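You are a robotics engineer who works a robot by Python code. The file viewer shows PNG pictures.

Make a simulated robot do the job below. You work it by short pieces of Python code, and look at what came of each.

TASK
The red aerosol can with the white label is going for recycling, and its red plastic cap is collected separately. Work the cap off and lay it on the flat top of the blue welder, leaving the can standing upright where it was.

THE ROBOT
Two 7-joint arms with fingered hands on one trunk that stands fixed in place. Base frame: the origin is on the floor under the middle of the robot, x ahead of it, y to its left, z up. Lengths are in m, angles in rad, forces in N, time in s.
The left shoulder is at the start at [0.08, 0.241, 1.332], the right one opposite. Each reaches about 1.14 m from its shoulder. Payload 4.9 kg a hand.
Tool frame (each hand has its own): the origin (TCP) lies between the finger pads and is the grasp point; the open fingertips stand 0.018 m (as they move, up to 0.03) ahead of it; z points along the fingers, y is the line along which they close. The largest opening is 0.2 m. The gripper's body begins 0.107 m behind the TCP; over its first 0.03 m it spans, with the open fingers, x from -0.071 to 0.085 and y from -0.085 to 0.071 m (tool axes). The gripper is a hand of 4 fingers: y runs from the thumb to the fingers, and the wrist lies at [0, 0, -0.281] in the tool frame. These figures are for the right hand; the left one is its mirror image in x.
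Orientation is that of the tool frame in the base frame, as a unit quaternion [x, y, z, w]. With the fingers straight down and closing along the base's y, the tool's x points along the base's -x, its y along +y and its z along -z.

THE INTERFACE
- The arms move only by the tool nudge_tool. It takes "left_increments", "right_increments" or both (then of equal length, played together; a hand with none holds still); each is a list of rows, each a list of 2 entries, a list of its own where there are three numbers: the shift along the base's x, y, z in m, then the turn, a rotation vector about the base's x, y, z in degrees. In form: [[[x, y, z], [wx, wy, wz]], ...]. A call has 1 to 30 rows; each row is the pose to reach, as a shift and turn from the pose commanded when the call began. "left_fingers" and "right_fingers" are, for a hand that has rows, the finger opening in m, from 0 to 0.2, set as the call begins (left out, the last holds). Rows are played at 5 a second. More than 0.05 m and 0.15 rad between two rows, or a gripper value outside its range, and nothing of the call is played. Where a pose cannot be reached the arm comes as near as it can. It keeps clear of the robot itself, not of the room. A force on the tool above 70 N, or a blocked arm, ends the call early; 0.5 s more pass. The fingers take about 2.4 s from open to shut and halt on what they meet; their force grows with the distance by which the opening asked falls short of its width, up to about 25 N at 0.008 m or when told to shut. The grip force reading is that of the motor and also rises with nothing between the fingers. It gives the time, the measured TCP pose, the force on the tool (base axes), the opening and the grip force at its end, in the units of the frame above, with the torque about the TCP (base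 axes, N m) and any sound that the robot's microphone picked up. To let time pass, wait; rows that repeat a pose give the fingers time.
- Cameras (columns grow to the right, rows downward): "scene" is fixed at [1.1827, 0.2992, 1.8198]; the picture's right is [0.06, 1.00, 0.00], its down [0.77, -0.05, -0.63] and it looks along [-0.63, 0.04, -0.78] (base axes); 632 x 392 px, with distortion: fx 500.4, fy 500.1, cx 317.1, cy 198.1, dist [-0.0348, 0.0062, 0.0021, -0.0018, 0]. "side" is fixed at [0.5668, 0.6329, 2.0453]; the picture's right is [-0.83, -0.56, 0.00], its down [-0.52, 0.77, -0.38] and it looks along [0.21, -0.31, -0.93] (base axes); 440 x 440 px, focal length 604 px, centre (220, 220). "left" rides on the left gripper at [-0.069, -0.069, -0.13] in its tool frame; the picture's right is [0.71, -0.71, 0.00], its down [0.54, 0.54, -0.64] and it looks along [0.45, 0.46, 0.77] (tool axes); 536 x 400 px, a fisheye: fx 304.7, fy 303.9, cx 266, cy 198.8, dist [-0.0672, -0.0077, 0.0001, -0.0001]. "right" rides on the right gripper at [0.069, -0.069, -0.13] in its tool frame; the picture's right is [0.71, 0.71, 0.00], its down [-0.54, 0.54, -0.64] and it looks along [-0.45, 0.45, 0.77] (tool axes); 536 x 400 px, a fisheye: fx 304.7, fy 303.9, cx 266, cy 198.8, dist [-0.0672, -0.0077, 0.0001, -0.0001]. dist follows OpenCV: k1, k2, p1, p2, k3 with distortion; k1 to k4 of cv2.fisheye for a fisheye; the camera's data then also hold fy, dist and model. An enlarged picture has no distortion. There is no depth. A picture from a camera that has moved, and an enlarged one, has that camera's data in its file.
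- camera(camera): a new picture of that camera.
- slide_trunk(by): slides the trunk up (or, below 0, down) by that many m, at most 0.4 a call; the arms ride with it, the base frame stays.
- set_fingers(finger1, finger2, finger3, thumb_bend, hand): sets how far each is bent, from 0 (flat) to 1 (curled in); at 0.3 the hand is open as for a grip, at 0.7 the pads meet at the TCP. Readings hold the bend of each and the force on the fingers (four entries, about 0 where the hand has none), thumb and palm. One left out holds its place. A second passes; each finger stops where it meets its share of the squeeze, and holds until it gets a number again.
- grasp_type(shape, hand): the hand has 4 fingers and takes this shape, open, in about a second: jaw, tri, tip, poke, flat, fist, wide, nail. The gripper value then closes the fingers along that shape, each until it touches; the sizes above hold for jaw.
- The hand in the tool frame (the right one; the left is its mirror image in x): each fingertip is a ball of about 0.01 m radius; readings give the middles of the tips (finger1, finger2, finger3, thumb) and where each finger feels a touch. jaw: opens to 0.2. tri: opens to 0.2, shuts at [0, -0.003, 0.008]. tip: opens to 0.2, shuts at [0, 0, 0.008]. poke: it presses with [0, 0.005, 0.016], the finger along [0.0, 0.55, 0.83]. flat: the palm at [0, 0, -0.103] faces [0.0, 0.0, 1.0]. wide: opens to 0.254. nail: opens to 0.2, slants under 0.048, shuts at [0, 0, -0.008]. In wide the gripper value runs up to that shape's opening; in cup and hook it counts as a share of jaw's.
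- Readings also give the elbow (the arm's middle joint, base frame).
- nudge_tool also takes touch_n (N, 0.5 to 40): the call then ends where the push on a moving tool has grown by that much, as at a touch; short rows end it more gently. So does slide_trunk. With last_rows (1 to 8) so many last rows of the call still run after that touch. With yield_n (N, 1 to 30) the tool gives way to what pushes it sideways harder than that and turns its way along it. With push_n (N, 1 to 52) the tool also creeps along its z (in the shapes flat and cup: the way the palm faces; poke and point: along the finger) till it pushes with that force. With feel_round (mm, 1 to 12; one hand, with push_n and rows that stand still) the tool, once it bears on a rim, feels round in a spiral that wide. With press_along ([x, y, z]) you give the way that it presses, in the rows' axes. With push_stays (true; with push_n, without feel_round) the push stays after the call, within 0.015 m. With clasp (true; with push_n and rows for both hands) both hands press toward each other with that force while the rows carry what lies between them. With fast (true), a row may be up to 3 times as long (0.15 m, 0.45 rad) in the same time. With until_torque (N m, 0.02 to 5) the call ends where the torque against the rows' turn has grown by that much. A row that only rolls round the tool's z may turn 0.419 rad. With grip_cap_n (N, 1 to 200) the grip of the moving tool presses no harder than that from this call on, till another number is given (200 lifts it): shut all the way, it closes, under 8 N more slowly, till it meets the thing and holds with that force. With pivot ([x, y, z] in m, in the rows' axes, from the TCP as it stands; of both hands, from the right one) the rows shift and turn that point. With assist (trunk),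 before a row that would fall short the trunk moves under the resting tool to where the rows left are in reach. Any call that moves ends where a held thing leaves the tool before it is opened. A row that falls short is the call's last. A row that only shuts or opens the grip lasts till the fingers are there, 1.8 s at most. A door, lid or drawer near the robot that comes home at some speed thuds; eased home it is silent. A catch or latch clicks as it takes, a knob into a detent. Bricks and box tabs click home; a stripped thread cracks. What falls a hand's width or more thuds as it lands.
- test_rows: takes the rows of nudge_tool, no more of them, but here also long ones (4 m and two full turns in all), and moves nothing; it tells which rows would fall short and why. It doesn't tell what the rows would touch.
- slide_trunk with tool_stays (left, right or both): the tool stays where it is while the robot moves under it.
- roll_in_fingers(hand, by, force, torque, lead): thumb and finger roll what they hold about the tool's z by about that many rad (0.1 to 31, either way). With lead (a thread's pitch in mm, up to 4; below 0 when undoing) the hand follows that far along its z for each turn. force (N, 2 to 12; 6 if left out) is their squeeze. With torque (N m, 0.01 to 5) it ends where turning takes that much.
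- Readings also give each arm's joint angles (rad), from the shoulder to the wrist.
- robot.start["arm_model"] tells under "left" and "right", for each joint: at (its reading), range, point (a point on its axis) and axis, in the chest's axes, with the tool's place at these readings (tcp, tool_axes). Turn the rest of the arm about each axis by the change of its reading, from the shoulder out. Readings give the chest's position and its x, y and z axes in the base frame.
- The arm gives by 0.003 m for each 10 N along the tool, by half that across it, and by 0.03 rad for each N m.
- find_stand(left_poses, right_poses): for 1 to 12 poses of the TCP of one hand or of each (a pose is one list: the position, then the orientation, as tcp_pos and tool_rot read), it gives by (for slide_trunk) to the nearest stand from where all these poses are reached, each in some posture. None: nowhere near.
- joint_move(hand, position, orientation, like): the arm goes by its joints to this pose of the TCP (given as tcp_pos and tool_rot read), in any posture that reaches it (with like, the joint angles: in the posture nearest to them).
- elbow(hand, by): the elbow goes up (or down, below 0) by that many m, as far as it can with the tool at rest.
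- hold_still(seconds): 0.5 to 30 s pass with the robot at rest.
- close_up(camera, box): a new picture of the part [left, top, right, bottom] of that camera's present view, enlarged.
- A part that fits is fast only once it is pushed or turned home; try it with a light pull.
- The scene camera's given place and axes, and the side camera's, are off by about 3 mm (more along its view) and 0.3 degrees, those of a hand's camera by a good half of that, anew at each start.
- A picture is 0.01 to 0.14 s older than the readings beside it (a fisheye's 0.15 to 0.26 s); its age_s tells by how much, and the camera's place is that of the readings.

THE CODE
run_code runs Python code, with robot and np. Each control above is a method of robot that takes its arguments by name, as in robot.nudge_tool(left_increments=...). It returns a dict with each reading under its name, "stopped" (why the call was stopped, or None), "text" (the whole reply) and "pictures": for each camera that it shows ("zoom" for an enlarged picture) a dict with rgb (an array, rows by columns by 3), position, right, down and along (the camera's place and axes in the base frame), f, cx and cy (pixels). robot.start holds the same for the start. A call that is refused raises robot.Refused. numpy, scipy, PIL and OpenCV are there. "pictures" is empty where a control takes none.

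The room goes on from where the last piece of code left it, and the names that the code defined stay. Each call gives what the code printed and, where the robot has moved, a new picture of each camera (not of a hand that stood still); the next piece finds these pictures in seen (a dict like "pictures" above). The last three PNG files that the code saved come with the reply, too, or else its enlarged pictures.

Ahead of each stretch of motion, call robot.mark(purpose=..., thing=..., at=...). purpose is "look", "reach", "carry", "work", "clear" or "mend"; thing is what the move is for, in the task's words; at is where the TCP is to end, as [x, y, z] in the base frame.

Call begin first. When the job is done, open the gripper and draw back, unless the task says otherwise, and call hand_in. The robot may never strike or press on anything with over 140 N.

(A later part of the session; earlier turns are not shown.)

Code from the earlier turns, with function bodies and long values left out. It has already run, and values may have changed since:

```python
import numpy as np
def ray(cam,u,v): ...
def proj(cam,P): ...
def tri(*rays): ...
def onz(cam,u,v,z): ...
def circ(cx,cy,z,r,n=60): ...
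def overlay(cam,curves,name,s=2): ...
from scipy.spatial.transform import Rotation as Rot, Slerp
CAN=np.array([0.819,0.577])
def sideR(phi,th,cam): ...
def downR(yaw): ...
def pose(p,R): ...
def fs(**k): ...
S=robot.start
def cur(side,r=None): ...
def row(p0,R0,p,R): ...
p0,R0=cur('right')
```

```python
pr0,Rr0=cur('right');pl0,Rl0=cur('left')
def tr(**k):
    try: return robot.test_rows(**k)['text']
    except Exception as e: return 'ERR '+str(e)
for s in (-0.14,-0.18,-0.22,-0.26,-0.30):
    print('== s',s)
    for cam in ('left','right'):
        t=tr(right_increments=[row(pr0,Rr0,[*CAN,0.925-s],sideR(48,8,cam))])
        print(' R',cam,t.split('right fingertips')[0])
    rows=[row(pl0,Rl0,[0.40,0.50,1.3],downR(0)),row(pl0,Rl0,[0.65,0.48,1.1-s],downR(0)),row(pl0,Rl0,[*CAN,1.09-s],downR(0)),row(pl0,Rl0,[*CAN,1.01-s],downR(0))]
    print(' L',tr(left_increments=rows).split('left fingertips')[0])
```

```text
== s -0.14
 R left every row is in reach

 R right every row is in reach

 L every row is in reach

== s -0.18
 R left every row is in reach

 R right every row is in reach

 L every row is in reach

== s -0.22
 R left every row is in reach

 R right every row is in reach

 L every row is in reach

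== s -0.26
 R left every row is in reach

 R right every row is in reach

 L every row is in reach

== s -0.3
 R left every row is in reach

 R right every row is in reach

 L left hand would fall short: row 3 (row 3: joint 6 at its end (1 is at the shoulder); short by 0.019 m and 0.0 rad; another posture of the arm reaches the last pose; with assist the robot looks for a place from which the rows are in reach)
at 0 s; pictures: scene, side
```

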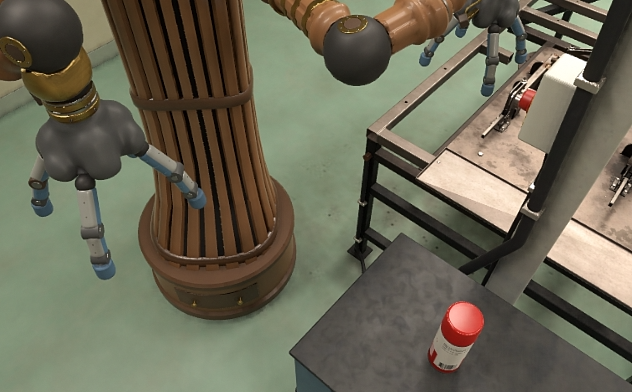

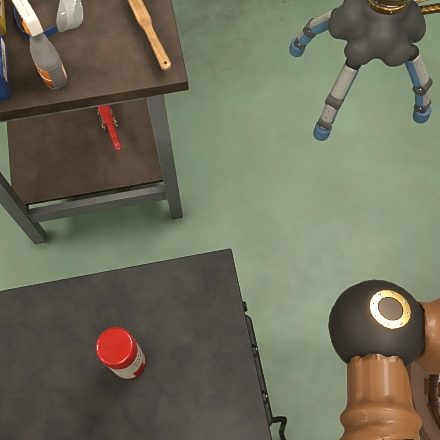

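```python
from scipy.interpolate import CubicSpline
def ease(n):
    t=np.arange(1,n+1)/n
    # trapezoid-like speed
    tt=np.linspace(0,1,1001);v=np.minimum(1,np.minimum(tt,1-tt)/0.18+0.12);s=np.cumsum(v);s=(s-s[0])/(s[-1]-s[0])
    return np.interp(t,tt,s)
def path(pts,Ra,Rb,n,rs=(0,1)):
    pts=np.array(pts,float);d=np.r_[0,np.cumsum(np.linalg.norm(np.diff(pts,axis=0),axis=1))]
    if len(pts)>2:
        cs=CubicSpline(d/d[-1],pts,bc_type='natural');uu=np.linspace(0,1,500);Q=cs(uu)
    else: Q=np.linspace(pts[0],pts[1],500)
    L=np.r_[0,np.cumsum(np.linalg.norm(np.diff(Q,axis=0),axis=1))];L/=max(L[-1],1e-9)
    s=ease(n);Pp=np.stack([np.interp(s,L,Q[:,i]) for i in range(3)],1)
    sl=Slerp([0,1],Rot.concatenate([Ra,Rb]))
    return [(Pp[i],sl(float(np.clip((s[i]-rs[0])/(rs[1]-rs[0]),0,1)))) for i in range(n)]
def rows(p0,R0,poses): return [row(p0,R0,p,R) for p,R in poses]
def chk(p0,R0,poses):
    ps=[(p0,R0)]+poses
    return max(np.linalg.norm(ps[i+1][0]-ps[i][0]) for i in range(len(poses))),max((ps[i+1][1]*ps[i][1].inv()).magnitude() for i in range(len(poses)))
SL=-0.20
RR=sideR(48,8,'left');RL=downR(-42)
ah=np.array([np.cos(np.radians(48)),np.sin(np.radians(48))])
preR=np.array([*(CAN-0.11*ah),0.955-SL]);preL=np.array([*CAN,1.085-SL])
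N=26
pathL=path([pl0,[0.36,0.585,1.19],[0.52,0.505,1.235],[0.68,0.52,1.27],preL],Rl0,RL,N)
pathR=path([pr0,[0.76,0.26,1.17],preR],Rr0,RR,N)
print(chk(pl0,Rl0,pathL),chk(pr0,Rr0,pathR))
print(tr(left_increments=rows(pl0,Rl0,pathL),right_increments=rows(pr0,Rr0,pathR)))
obs=np.array([[0.495,0.72],[0.54,0.715],[0.60,0.735],[0.47,0.78],[0.66,0.79]])
print(np.round([min(np.linalg.norm(obs-p[:2],axis=1)) for p,_ in pathL],3))
# whole sequence in equivalent heights
gR=np.array([*(CAN-0.006*ah),0.928-SL]);gL=np.array([*CAN,1.018-SL])
Ls=pathL[1::2]+[(preL,RL),(gL,RL),(gL+[0,0,0.07],RL)]
Rs=pathR[1::2]+[(gR,RR),(gR,RR),(gR,RR)]
print(tr(left_increments=rows(pl0,Rl0,Ls),right_increments=rows(pr0,Rr0,Rs)))
```

```text
(np.float64(0.030972427582095195), 0.03267120654892083) (np.float64(0.021152196810321898), 0.08869143734648172)
every row is in reach
left fingertips at the last pose, as now bent (base frame): [[0.9, 0.501, 1.278], [0.892, 0.657, 1.278], [0.736, 0.648, 1.278], [0.745, 0.493, 1.278]]
right fingertips at the last pose, as now bent (base frame): [[0.699, 0.56, 1.231], [0.813, 0.456, 1.231], [0.799, 0.441, 1.078], [0.684, 0.544, 1.078]]
[0.233 0.229 0.223 0.218 0.209 0.2   0.194 0.191 0.19  0.192 0.196 0.202
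 0.209 0.211 0.214 0.217 0.222 0.229 0.229 0.231 0.236 0.244 0.253 0.261
 0.264 0.266]
every row is in reach
left fingertips at the last pose, as now bent (base frame): [[0.9, 0.501, 1.281], [0.892, 0.657, 1.281], [0.736, 0.648, 1.281], [0.745, 0.493, 1.281]]
right fingertips at the last pose, as now bent (base frame): [[0.769, 0.637, 1.204], [0.883, 0.534, 1.204], [0.869, 0.518, 1.051], [0.754, 0.621, 1.051]]
at 0 s; pictures: scene, side
```

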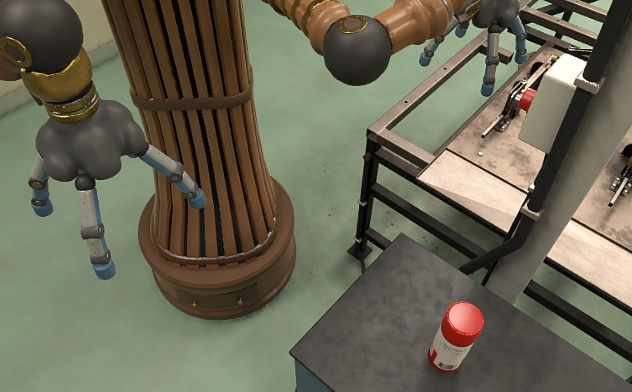

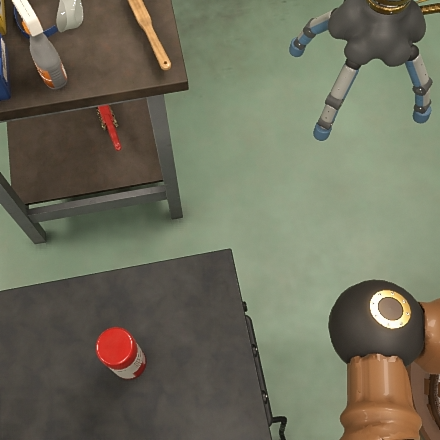

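```python
def show(r,keys=('tcp_pos','tool_rot','contact_force','wrist_torque','finger_gap','finger_force','finger forces','elbow')):
    print('t',r['time'],'stopped',r['stopped'])
    for s in ('left','right'):
        print(' ',s,{k:r.get(s+'_'+k) for k in keys})
pathL=path([pl0,[0.355,0.58,1.20],[0.52,0.50,1.26],[0.68,0.52,1.285],preL],Rl0,RL,N)
print(chk(pl0,Rl0,pathL),tr(left_increments=rows(pl0,Rl0,pathL),right_increments=rows(pr0,Rr0,pathR))[:60])
robot.mark(purpose='reach',thing='red aerosol can (right hand) and its cap (left hand)',at=[float(x) for x in preR])
r=robot.nudge_tool(left_increments=rows(pl0,Rl0,pathL),right_increments=rows(pr0,Rr0,pathR),left_fingers=0.11,right_fingers=0.125)
print(r['text'])
```

```text
(np.float64(0.03143905906787956), 0.03267120654892083) every row is in reach
left fingertips at the last pose, as n
time: 6.5
left_tcp_pos: [0.8192, 0.5753, 1.2853]
left_tool_rot: [0.356, 0.934, -0.002, 0.002]
left_contact_force: [-0.6, 0.0, 1.0]
left_wrist_torque: [-0.01, 0.01, 0.02]
left_finger_gap: 0.1099
left_finger_force: 0.0
left_shape: jaw
left_bend: [0.48, 0.48, 0.48, 0.48]
left_finger forces: [0.0, 0.1, 0.1, 0.1, 0.0, 0.1]
left_fingertips: [[-0.0647, -0.0005, 0.0082], [0.0007, 0.0647, 0.0088], [0.065, -0.0001, 0.0078], [0.0002, -0.065, 0.0082]]
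left_joint angles: [0.079, 1.854, 1.499, 0.696, -1.695, -1.829, 0.044]
left_elbow: [0.5035, 0.3148, 1.4631]
right_tcp_pos: [0.7441, 0.4946, 1.1548]
right_tool_rot: [0.521, 0.547, 0.655, -0.015]
right_contact_force: [0.4, -0.2, -0.2]
right_wrist_torque: [-0.02, -0.04, 0.02]
right_finger_gap: 0.1244
right_finger_force: 0.0
right_shape: jaw
right_bend: [0.45, 0.45, 0.45, 0.45]
right_finger forces: [0.0, 0.0, 0.1, 0.0, 0.0, 0.0]
right_fingertips: [[0.0717, -0.0003, 0.0083], [-0.0003, 0.0718, 0.0082], [-0.0719, 0.0003, 0.0084], [0.0001, -0.0724, 0.0082]]
right_joint angles: [-0.361, 0.888, -0.845, 1.37, -0.061, -0.679, 1.461]
right_elbow: [0.4114, -0.0821, 1.0742]
left joints allow a turn about the tool's z of: [2.967, -2.793]
right joints allow a turn about the tool's z of: [3.491, -6.283]
trunk travel left (down, up): [-0.35, 0.49]
chest position: [0.0076, 0.0033, 1.3326]
chest axes: [[1.0, 0.0, -0.0054], [0.0, 1.0, -0.0023], [0.0054, 0.0023, 1.0]]
at 6 s; pictures: scene, right, left, side
```

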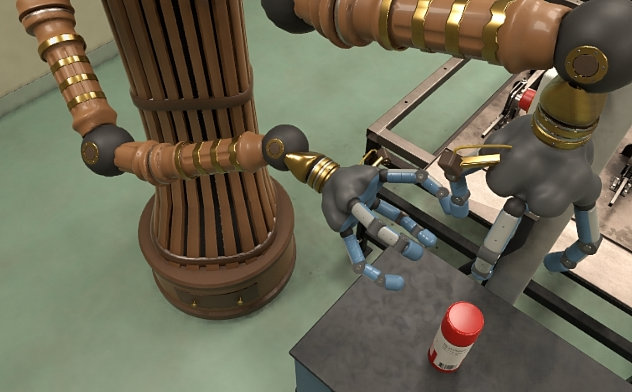

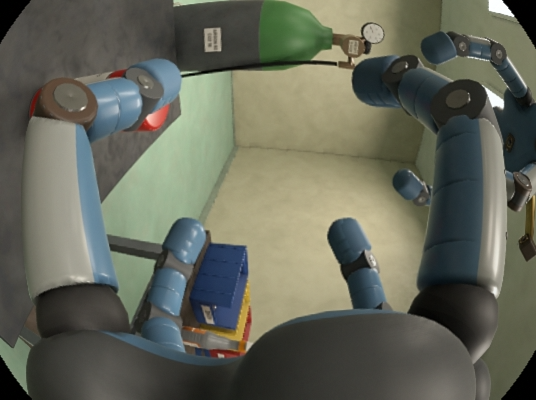

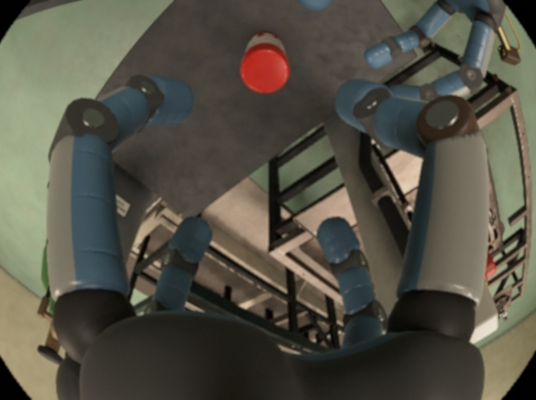

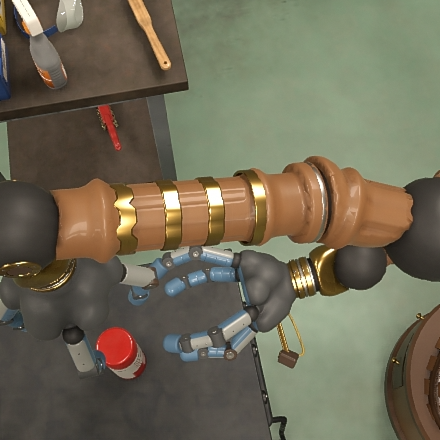

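```python
a3=robot.close_up(camera='scene',box=[310,150,460,300])['pictures']['zoom']
b3=robot.close_up(camera='side',box=[150,230,310,390])['pictures']['zoom']
l3=robot.close_up(camera='left',box=[220,20,310,110])['pictures']['zoom']
cur_=[(circ(*CAN,1.029,0.031),'lime'),(circ(*CAN,0.984,0.033),'cyan'),(circ(*CAN,0.853,0.033),'yellow')]
overlay(l3,cur_,'ov_l3.png')
overlay(a3,[],'ov_a3.png');overlay(b3,[],'ov_b3.png')
```

```text
at 6 s; pictures: ov_l3.png, ov_a3.png, ov_b3.png
```

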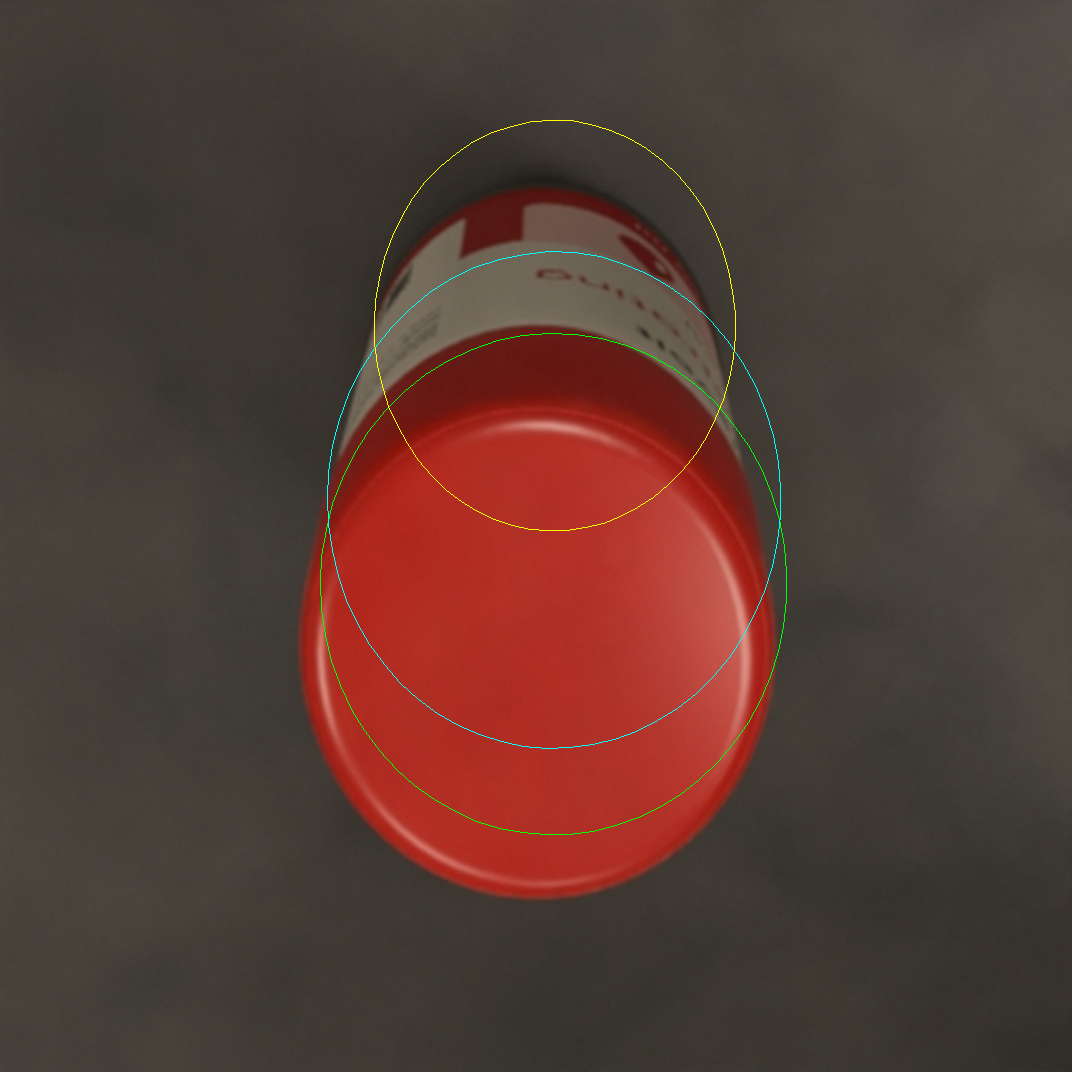

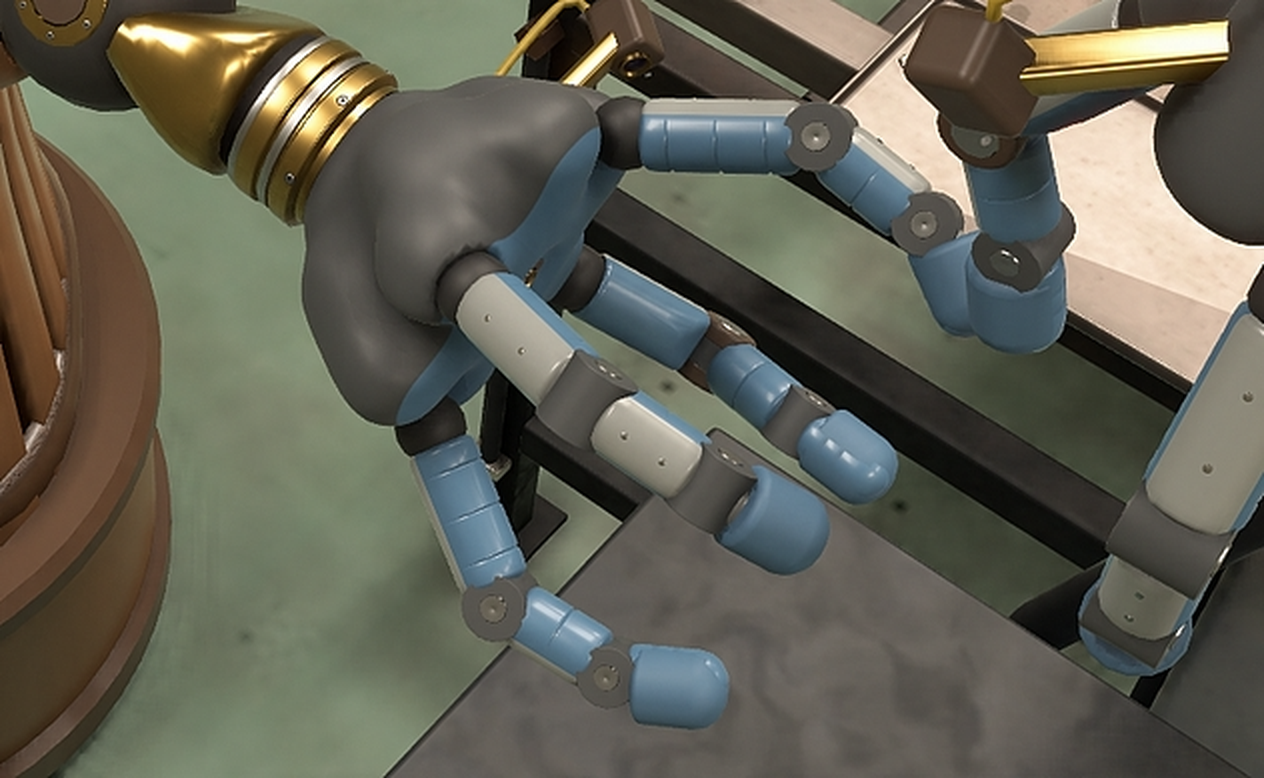

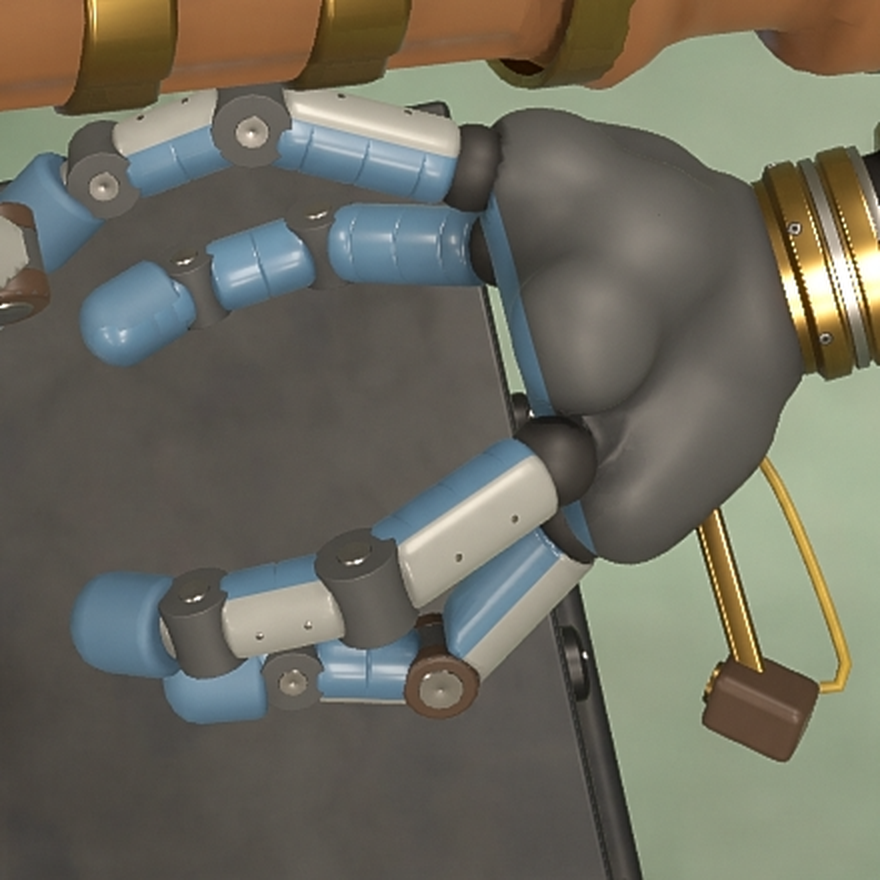

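```python
def tips(r,s):
    p,R=cur(s,r);return p+R.apply(np.array(r[s+'_fingertips']))
def ball(cam,P,rad):
    d=P-cam['position'];d/=np.linalg.norm(d);e1=np.cross(d,[0.3,0.2,1]);e1/=np.linalg.norm(e1);e2=np.cross(d,e1)
    t=np.linspace(0,2*np.pi,40)[:,None];return P+rad*(np.cos(t)*e1+np.sin(t)*e2)
print({k:v for k,v in l3.items() if k!='rgb'})
lc=robot.camera(camera='left');print(lc['text'])
lc=lc['pictures']['left'];print({k:v for k,v in lc.items() if k!='rgb'})
T=np.vstack([tips(r,'left'),tips(r,'right')])
overlay(lc,[(ball(lc,P,0.01),'lime') for P in T]+cur_,'ov_l.png')
overlay(a3,[(ball(a3,P,0.01),'lime') for P in T],'ov_a3.png');overlay(b3,[(ball(b3,P,0.01),'lime') for P in T],'ov_b3.png')
pR,RRm=cur('right',r)
for nm,(u1,v1,u2,v2) in {'lowR mid':(492,608,318,232),'lowR dist':(606,677,186,278),'upL mid':(815,135,360,575),'upL dist':(923,226,200,615)}.items():
    P,e=tri(ray(a3,u1/2,v1/2),ray(b3,u2/2,v2/2));print(nm,P.round(4),np.round(e,4),RRm.inv().apply(P-pR).round(4))
```

```text
{'position': array([0.8246, 0.4783, 1.4163]), 'right': array([-0.9982, -0.0593, -0.0027]), 'down': array([-0.0472,  0.7664,  0.6407]), 'along': array([-0.0359,  0.6396, -0.7678]), 'f': 1355.4, 'cx': 273.4, 'cy': 945.7, 'age_s': 0.187}
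taken
{'position': array([0.8246, 0.4783, 1.4163]), 'right': array([-0.9982, -0.0593, -0.0027]), 'down': array([-0.0472,  0.7664,  0.6407]), 'along': array([-0.0359,  0.6396, -0.7678]), 'f': 304.7, 'cx': 266.0, 'cy': 198.8, 'fy': 303.9, 'dist': array([-0.0672, -0.0077,  0.0001, -0.0001]), 'model': 'fisheye', 'age_s': 0.187}
lowR mid [0.7486 0.3964 1.0963] [0.0022 0.0022] [-0.097   0.001  -0.0606]
lowR dist [0.7739 0.4299 1.0928] [0.0016 0.0016] [-0.0925  0.0001 -0.0187]
upL mid [0.6651 0.4964 1.2268] [0.0014 0.0014] [ 0.0874  0.0031 -0.0615]
upL dist [0.6939 0.5255 1.2158] [0.0011 0.0011] [ 0.0826  0.0008 -0.0194]
at 6 s; pictures: ov_l.png, ov_a3.png, ov_b3.png
```

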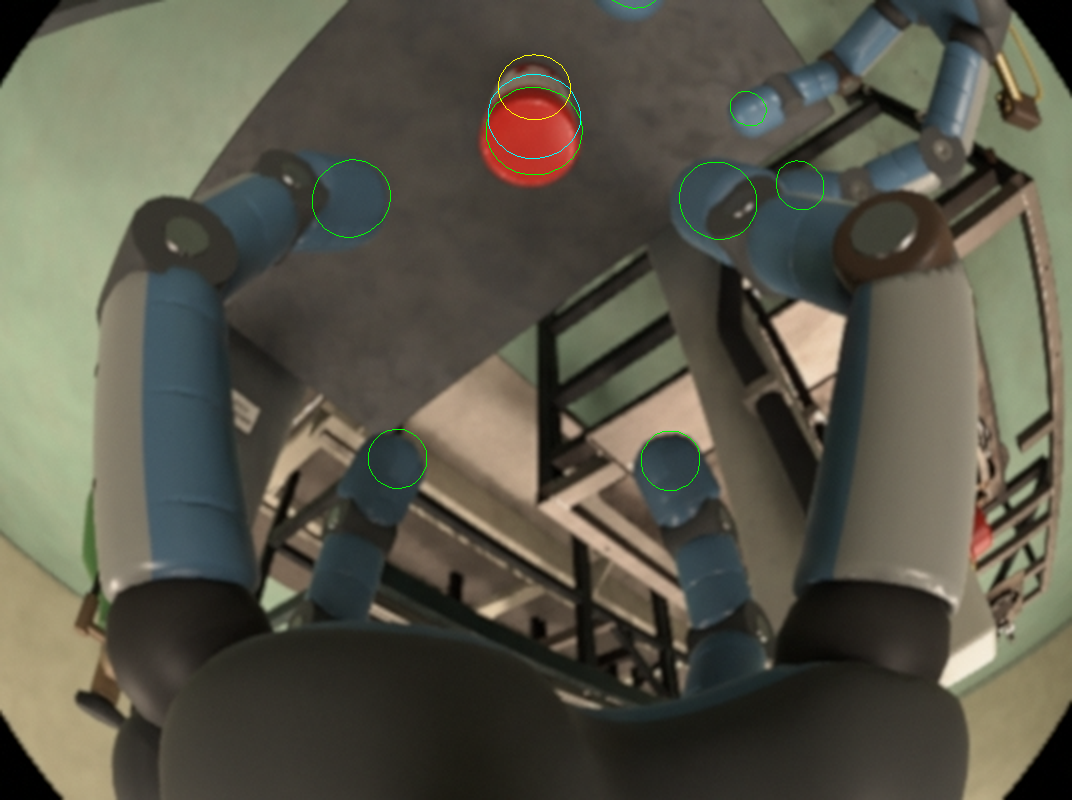

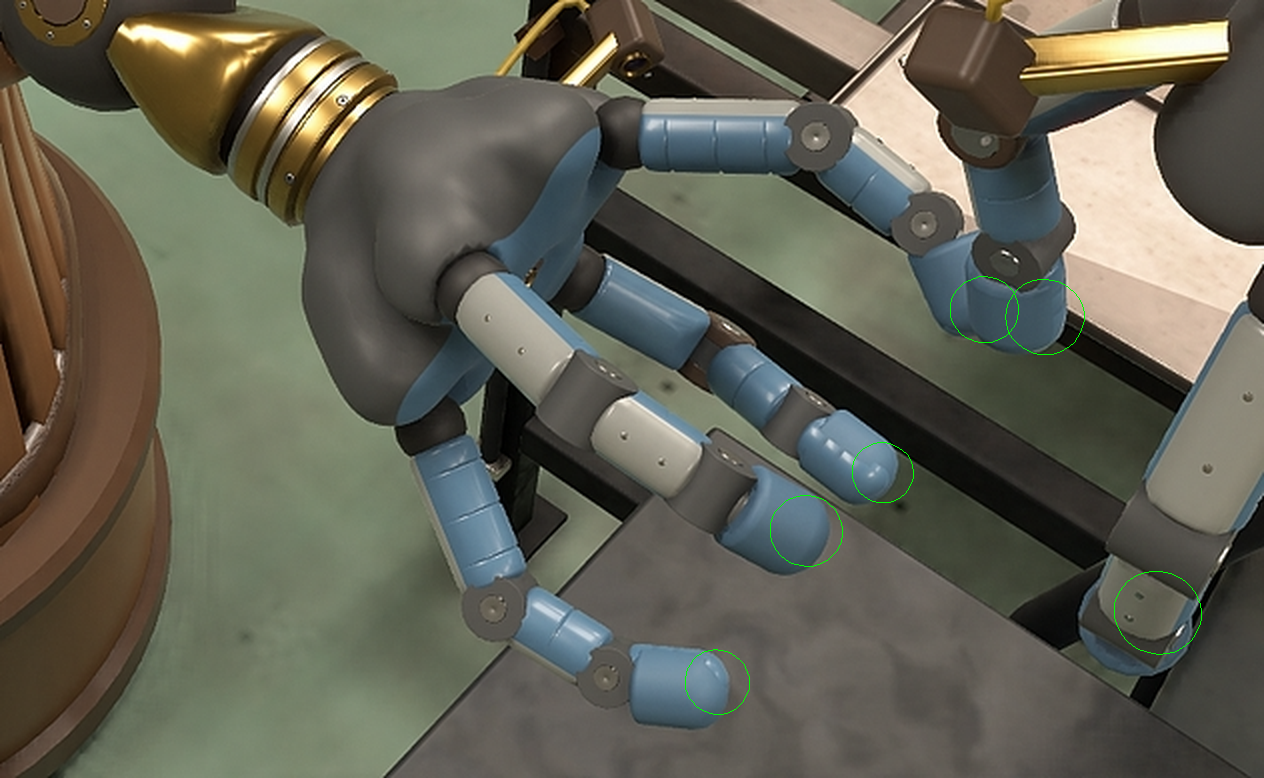

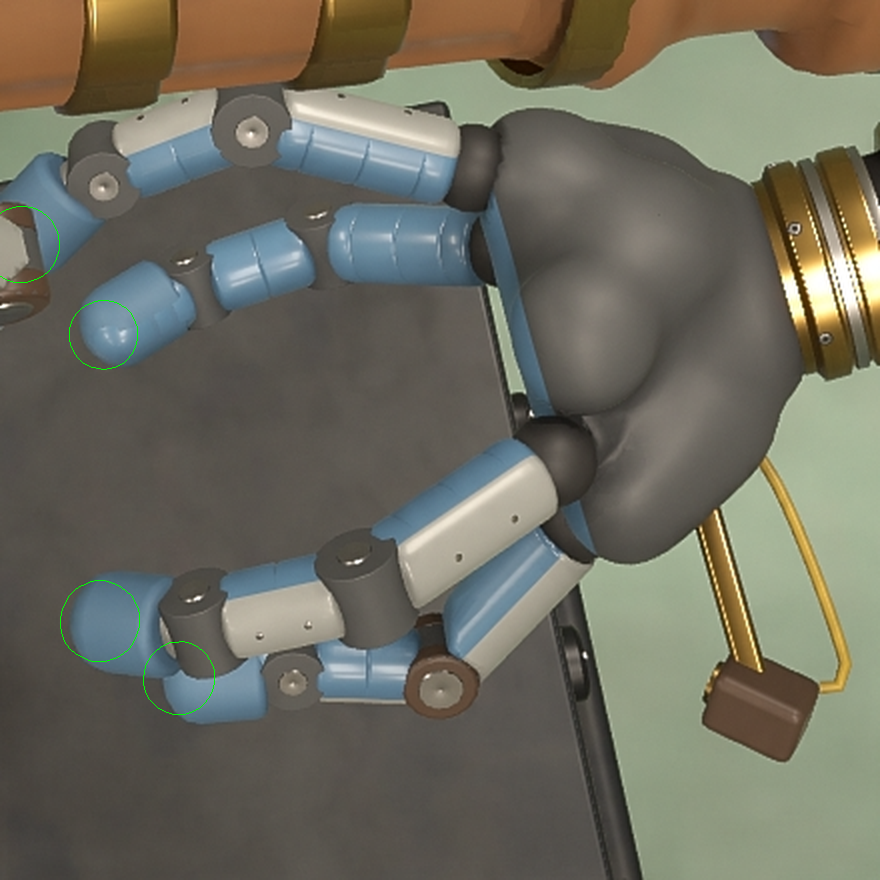

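```python
robot.mark(purpose='reach',thing='red aerosol can',at=[float(preR[0]),float(preR[1]),0.955])
r=robot.slide_trunk(by=SL)
show(r)
rc=robot.camera(camera='right')['pictures']['right'];lc=robot.camera(camera='left')['pictures']['left']
CAN=np.array([0.820,0.584])
def model(c,zt=0.853,zb=0.985,ztop=1.031,rad=0.033): return [(circ(*c,ztop,rad-0.002),'lime'),(circ(*c,zb,rad),'cyan'),(circ(*c,zt,rad),'yellow')]
T=np.vstack([tips(r,'left'),tips(r,'right')])
overlay(rc,model(CAN)+[(ball(rc,P,0.01),'magenta') for P in T],'ov_r.png')
overlay(lc,model(CAN)+[(ball(lc,P,0.01),'magenta') for P in T],'ov_l.png')
```

```text
t 9.6 stopped None
  left {'tcp_pos': [0.8182, 0.5751, 1.0869], 'tool_rot': [0.356, 0.934, -0.002, 0.001], 'contact_force': [-0.3, 0.2, -0.6], 'wrist_torque': [0.0, 0.01, 0.01], 'finger_gap': 0.1099, 'finger_force': 0.1, 'finger forces': [0.0, 0.0, 0.1, 0.0, 0.1, 0.0], 'elbow': [0.5034, 0.3149, 1.266]}
  right {'tcp_pos': [0.7428, 0.4962, 0.9571], 'tool_rot': [0.521, 0.547, 0.655, -0.015], 'contact_force': [-0.2, 0.6, -0.4], 'wrist_torque': [0.03, 0.02, -0.02], 'finger_gap': 0.1244, 'finger_force': 0.0, 'finger forces': [0.0, 0.0, 0.0, 0.1, 0.0, 0.0], 'elbow': [0.4123, -0.0811, 0.8733]}
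at 10 s; pictures: scene, right, left, side, ov_r.png, ov_l.png
```

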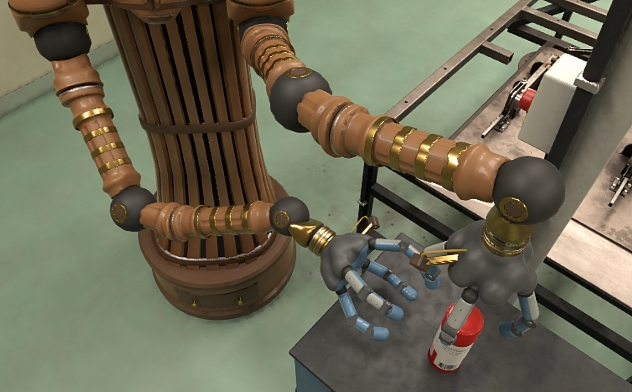

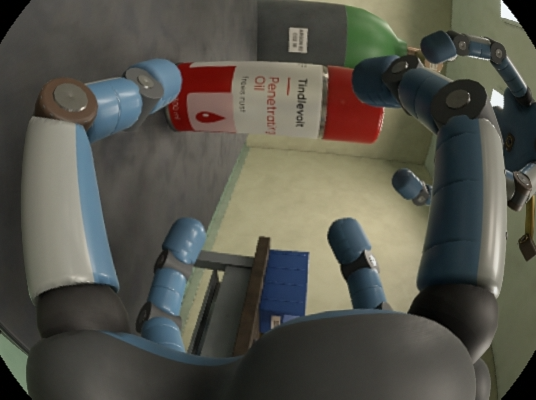

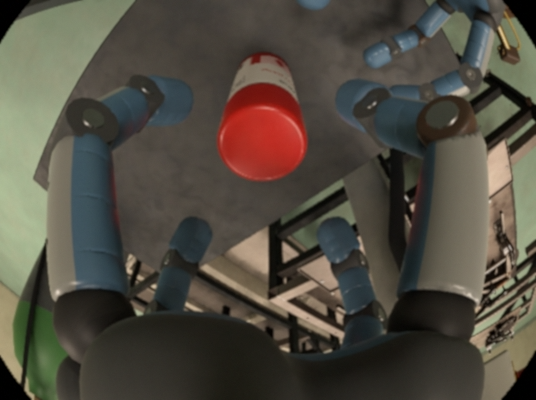

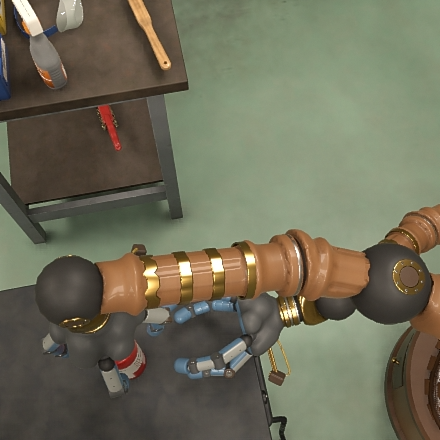

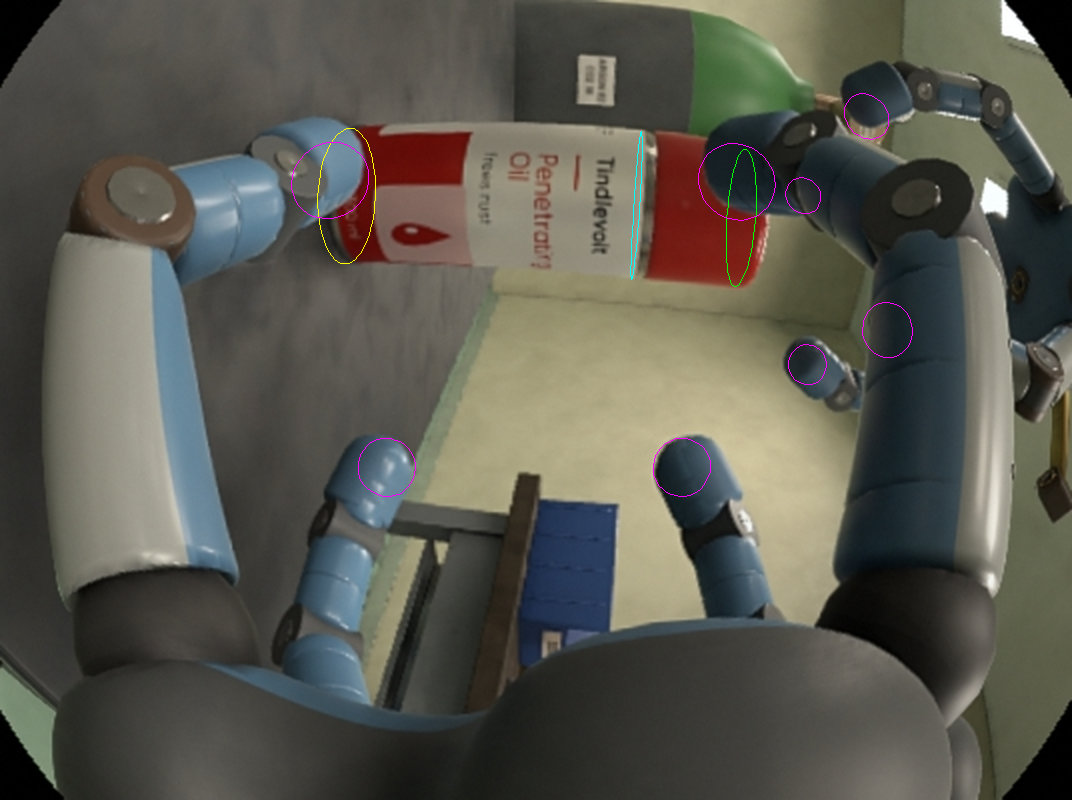

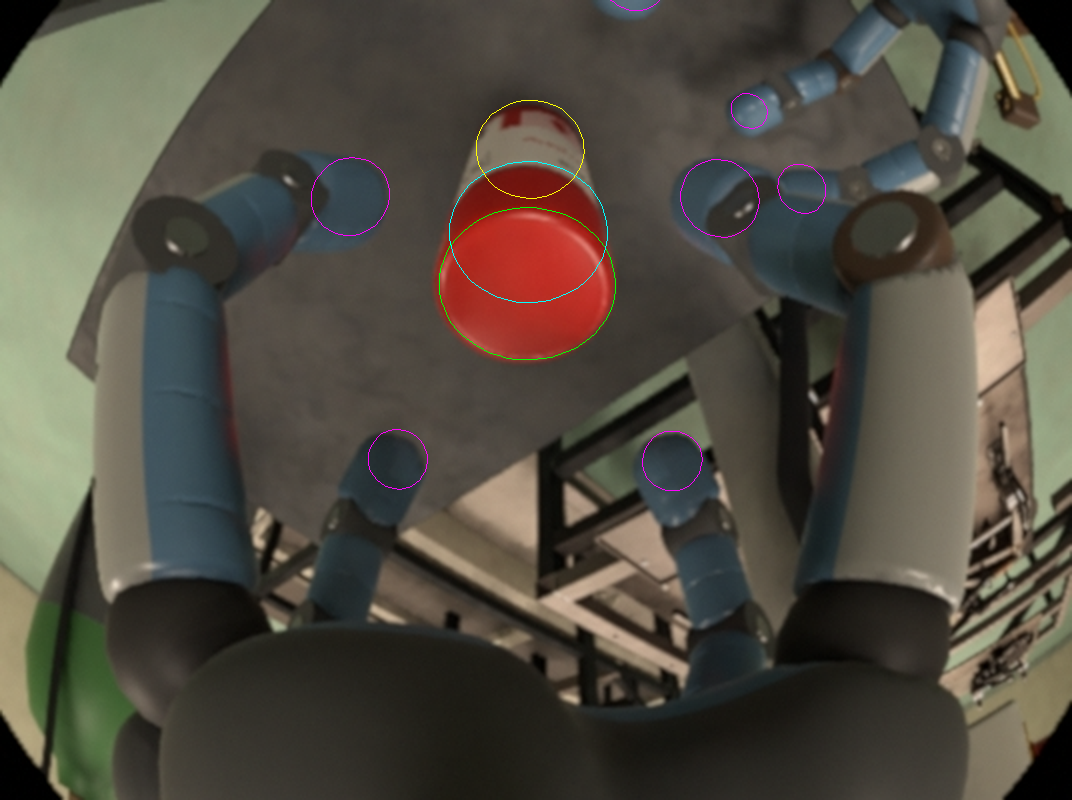

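```python
r4=robot.close_up(camera='right',box=[150,40,400,160])['pictures']['zoom']
l4=robot.close_up(camera='left',box=[195,45,335,190])['pictures']['zoom']
CAN=np.array([0.821,0.584])
m=[(circ(*CAN,1.037,0.029),'lime'),(circ(*CAN,0.991,0.0325),'cyan'),(circ(*CAN,0.856,0.033),'yellow')]
overlay(r4,m,'ov_r.png',3);overlay(l4,m,'ov_l.png')
```

```text
at 10 s; pictures: ov_r.png, ov_l.png
```

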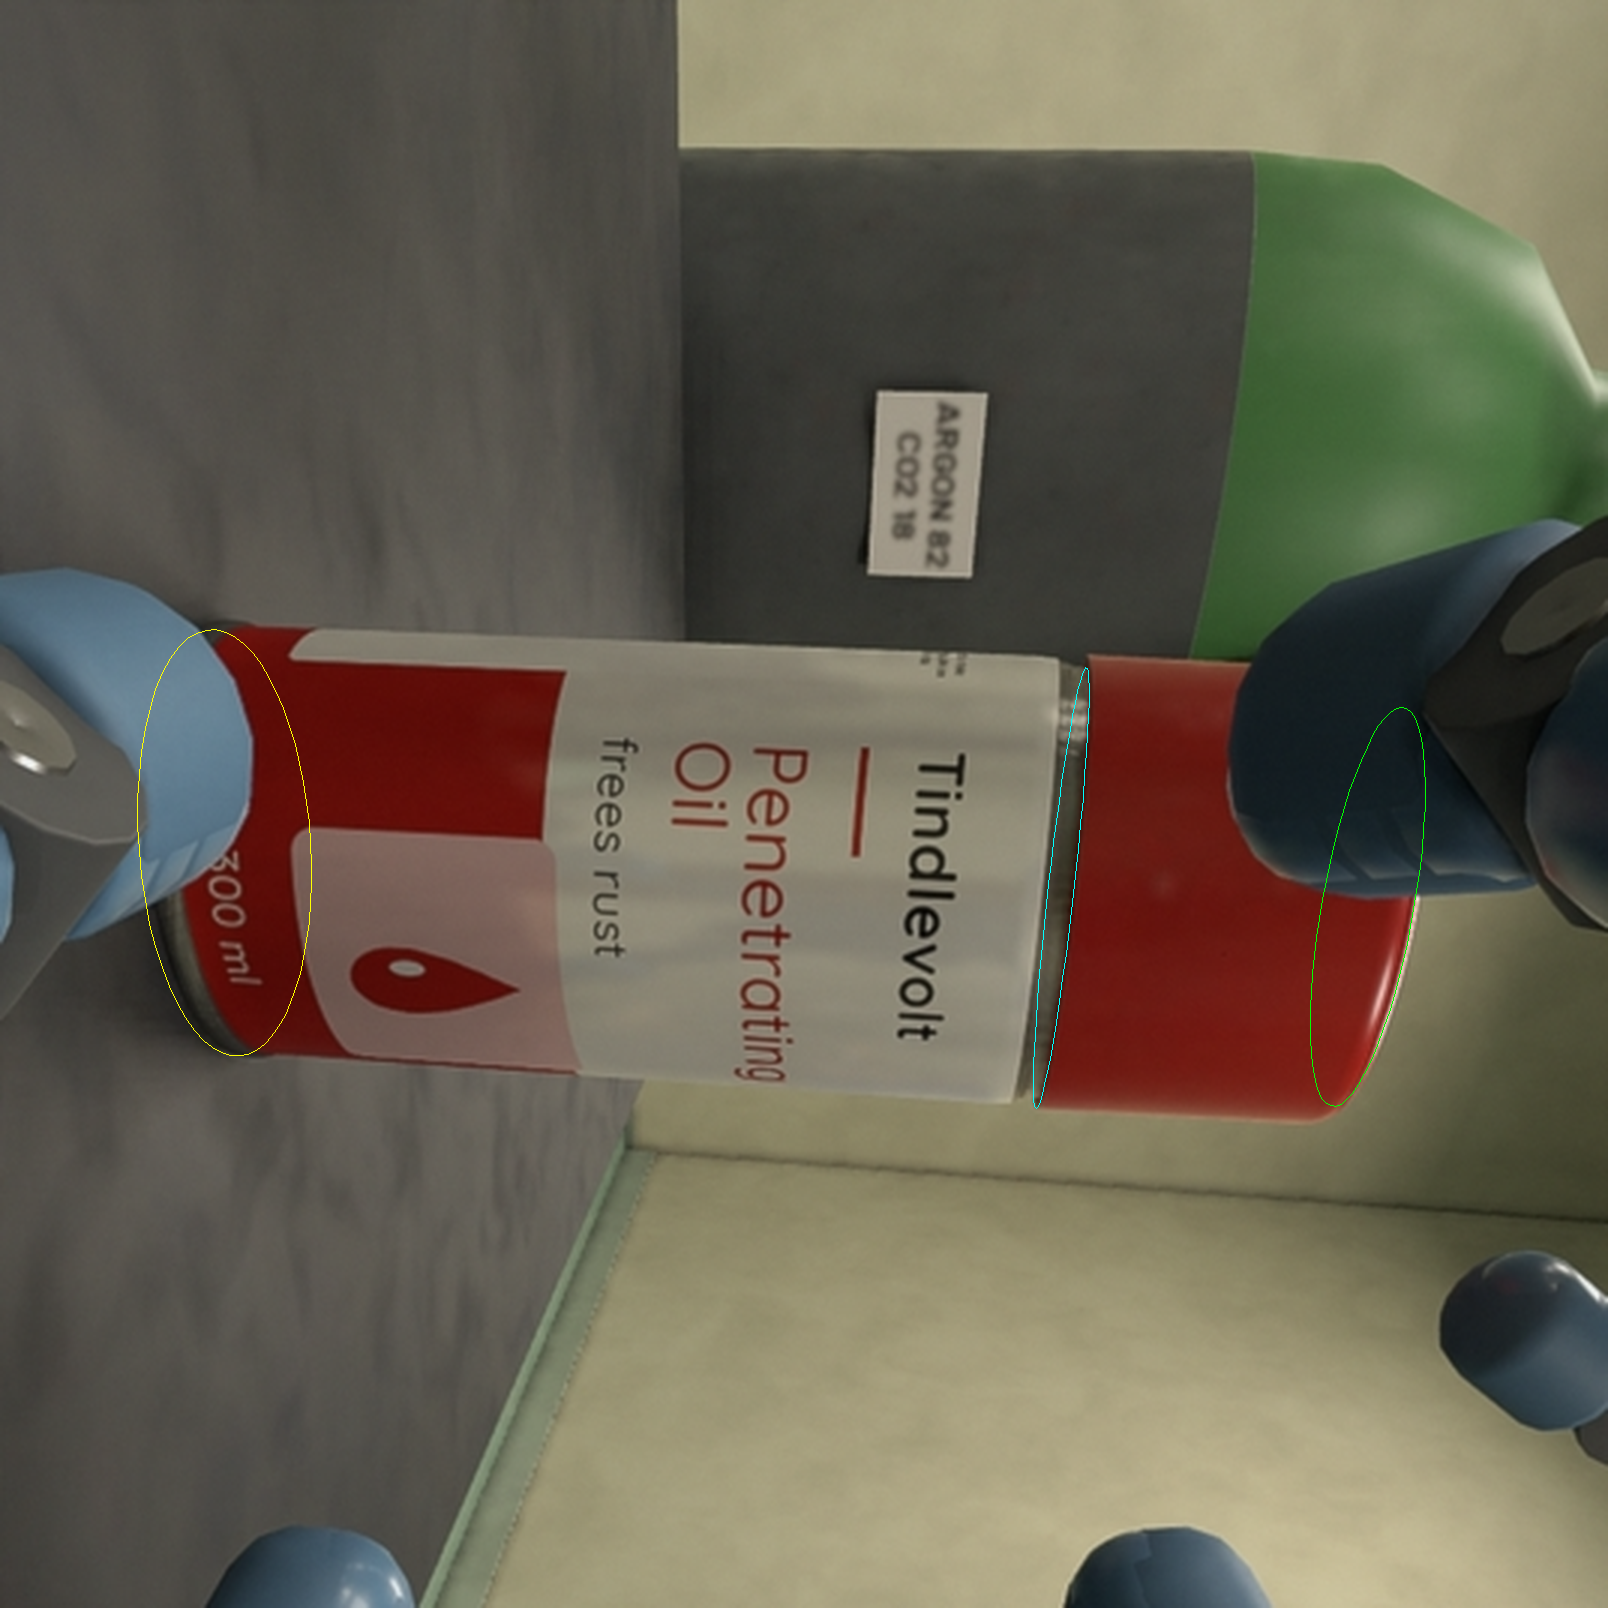

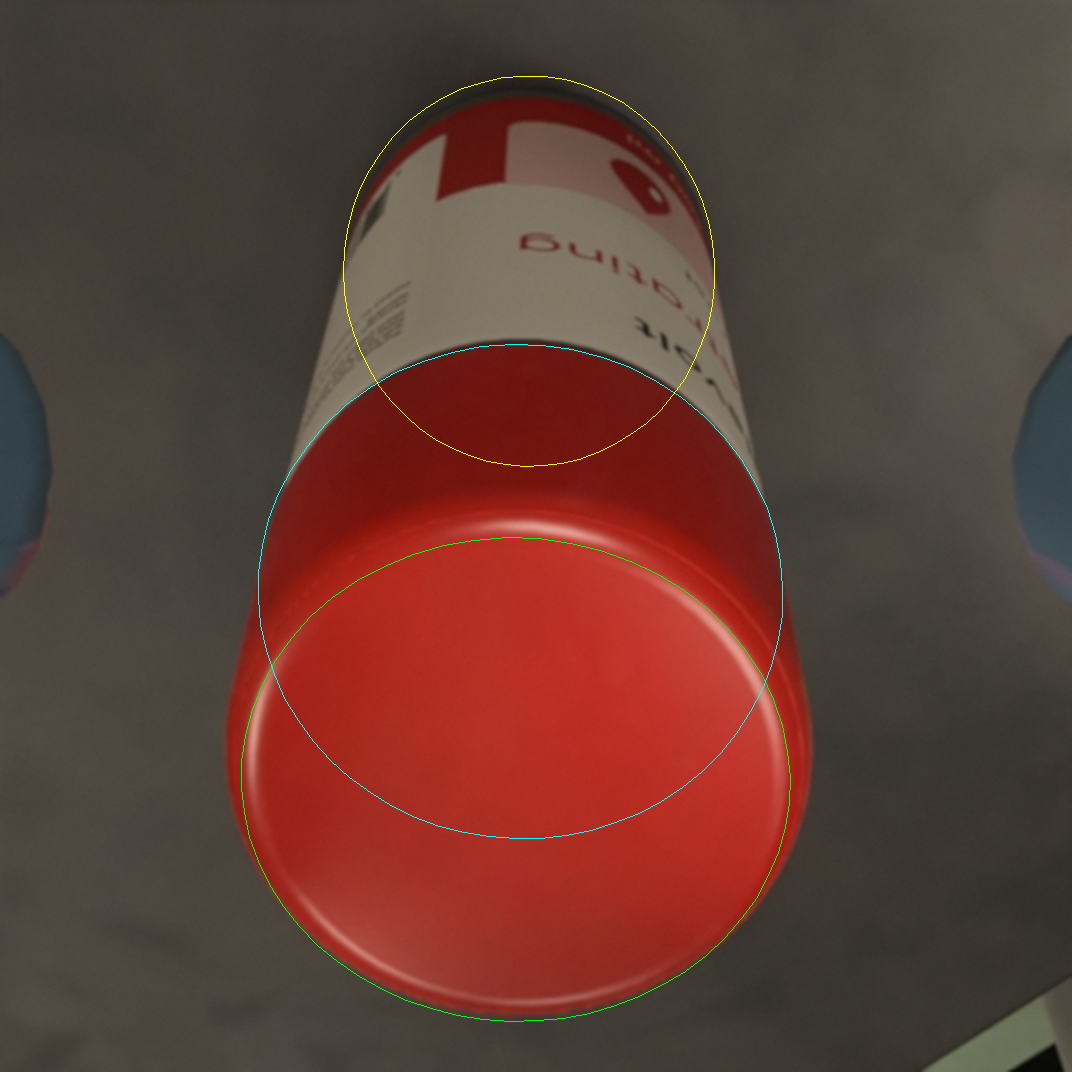

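```python
CAN=np.array([0.8207,0.584])
pr,Rr=cur('right',r);pl,Rl=cur('left',r)
gR=np.array([*(CAN-0.005*ah),0.9345]);mL=np.array([*CAN,1.058])
n=10
PR=path([pr,gR],Rr,Rr,n);PL=path([pl,mL],Rl,Rl,n)
print(tr(left_increments=rows(pl,Rl,PL),right_increments=rows(pr,Rr,PR)))
robot.mark(purpose='reach',thing='red aerosol can',at=[float(x) for x in gR])
r=robot.nudge_tool(left_increments=rows(pl,Rl,PL),right_increments=rows(pr,Rr,PR),left_fingers=0.088)
show(r);print(r['right_joint angles'],r['left_joint angles'])
```

```text
every row is in reach
left fingertips at the last pose, as now bent (base frame): [[0.869, 0.541, 1.049], [0.864, 0.633, 1.049], [0.773, 0.628, 1.049], [0.778, 0.536, 1.049]]
right fingertips at the last pose, as now bent (base frame): [[0.79, 0.624, 0.982], [0.866, 0.556, 0.982], [0.856, 0.545, 0.881], [0.781, 0.613, 0.881]]
t 12.1 stopped None
  left {'tcp_pos': [0.8194, 0.5848, 1.0565], 'tool_rot': [0.356, 0.934, -0.002, 0.001], 'contact_force': [-0.3, 0.4, 0.2], 'wrist_torque': [0.03, -0.01, -0.01], 'finger_gap': 0.0891, 'finger_force': 0.0, 'finger forces': [0.0, 0.0, 0.0, 0.0, 0.0, 0.0], 'elbow': [0.5089, 0.3161, 1.2477]}
  right {'tcp_pos': [0.8188, 0.5795, 0.9333], 'tool_rot': [0.52, 0.547, 0.655, -0.017], 'contact_force': [-0.3, 0.2, -0.1], 'wrist_torque': [0.01, -0.01, 0.0], 'finger_gap': 0.1244, 'finger_force': 0.1, 'finger forces': [0.0, 0.1, 0.1, 0.0, 0.0, 0.0], 'elbow': [0.4062, 0.0198, 0.9679]}
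[-0.609, 1.121, -0.738, 0.714, -0.119, -0.335, 1.56] [0.079, 1.826, 1.525, 0.719, -1.702, -1.787, 0.024]
at 12 s; pictures: scene, right, left, side
```

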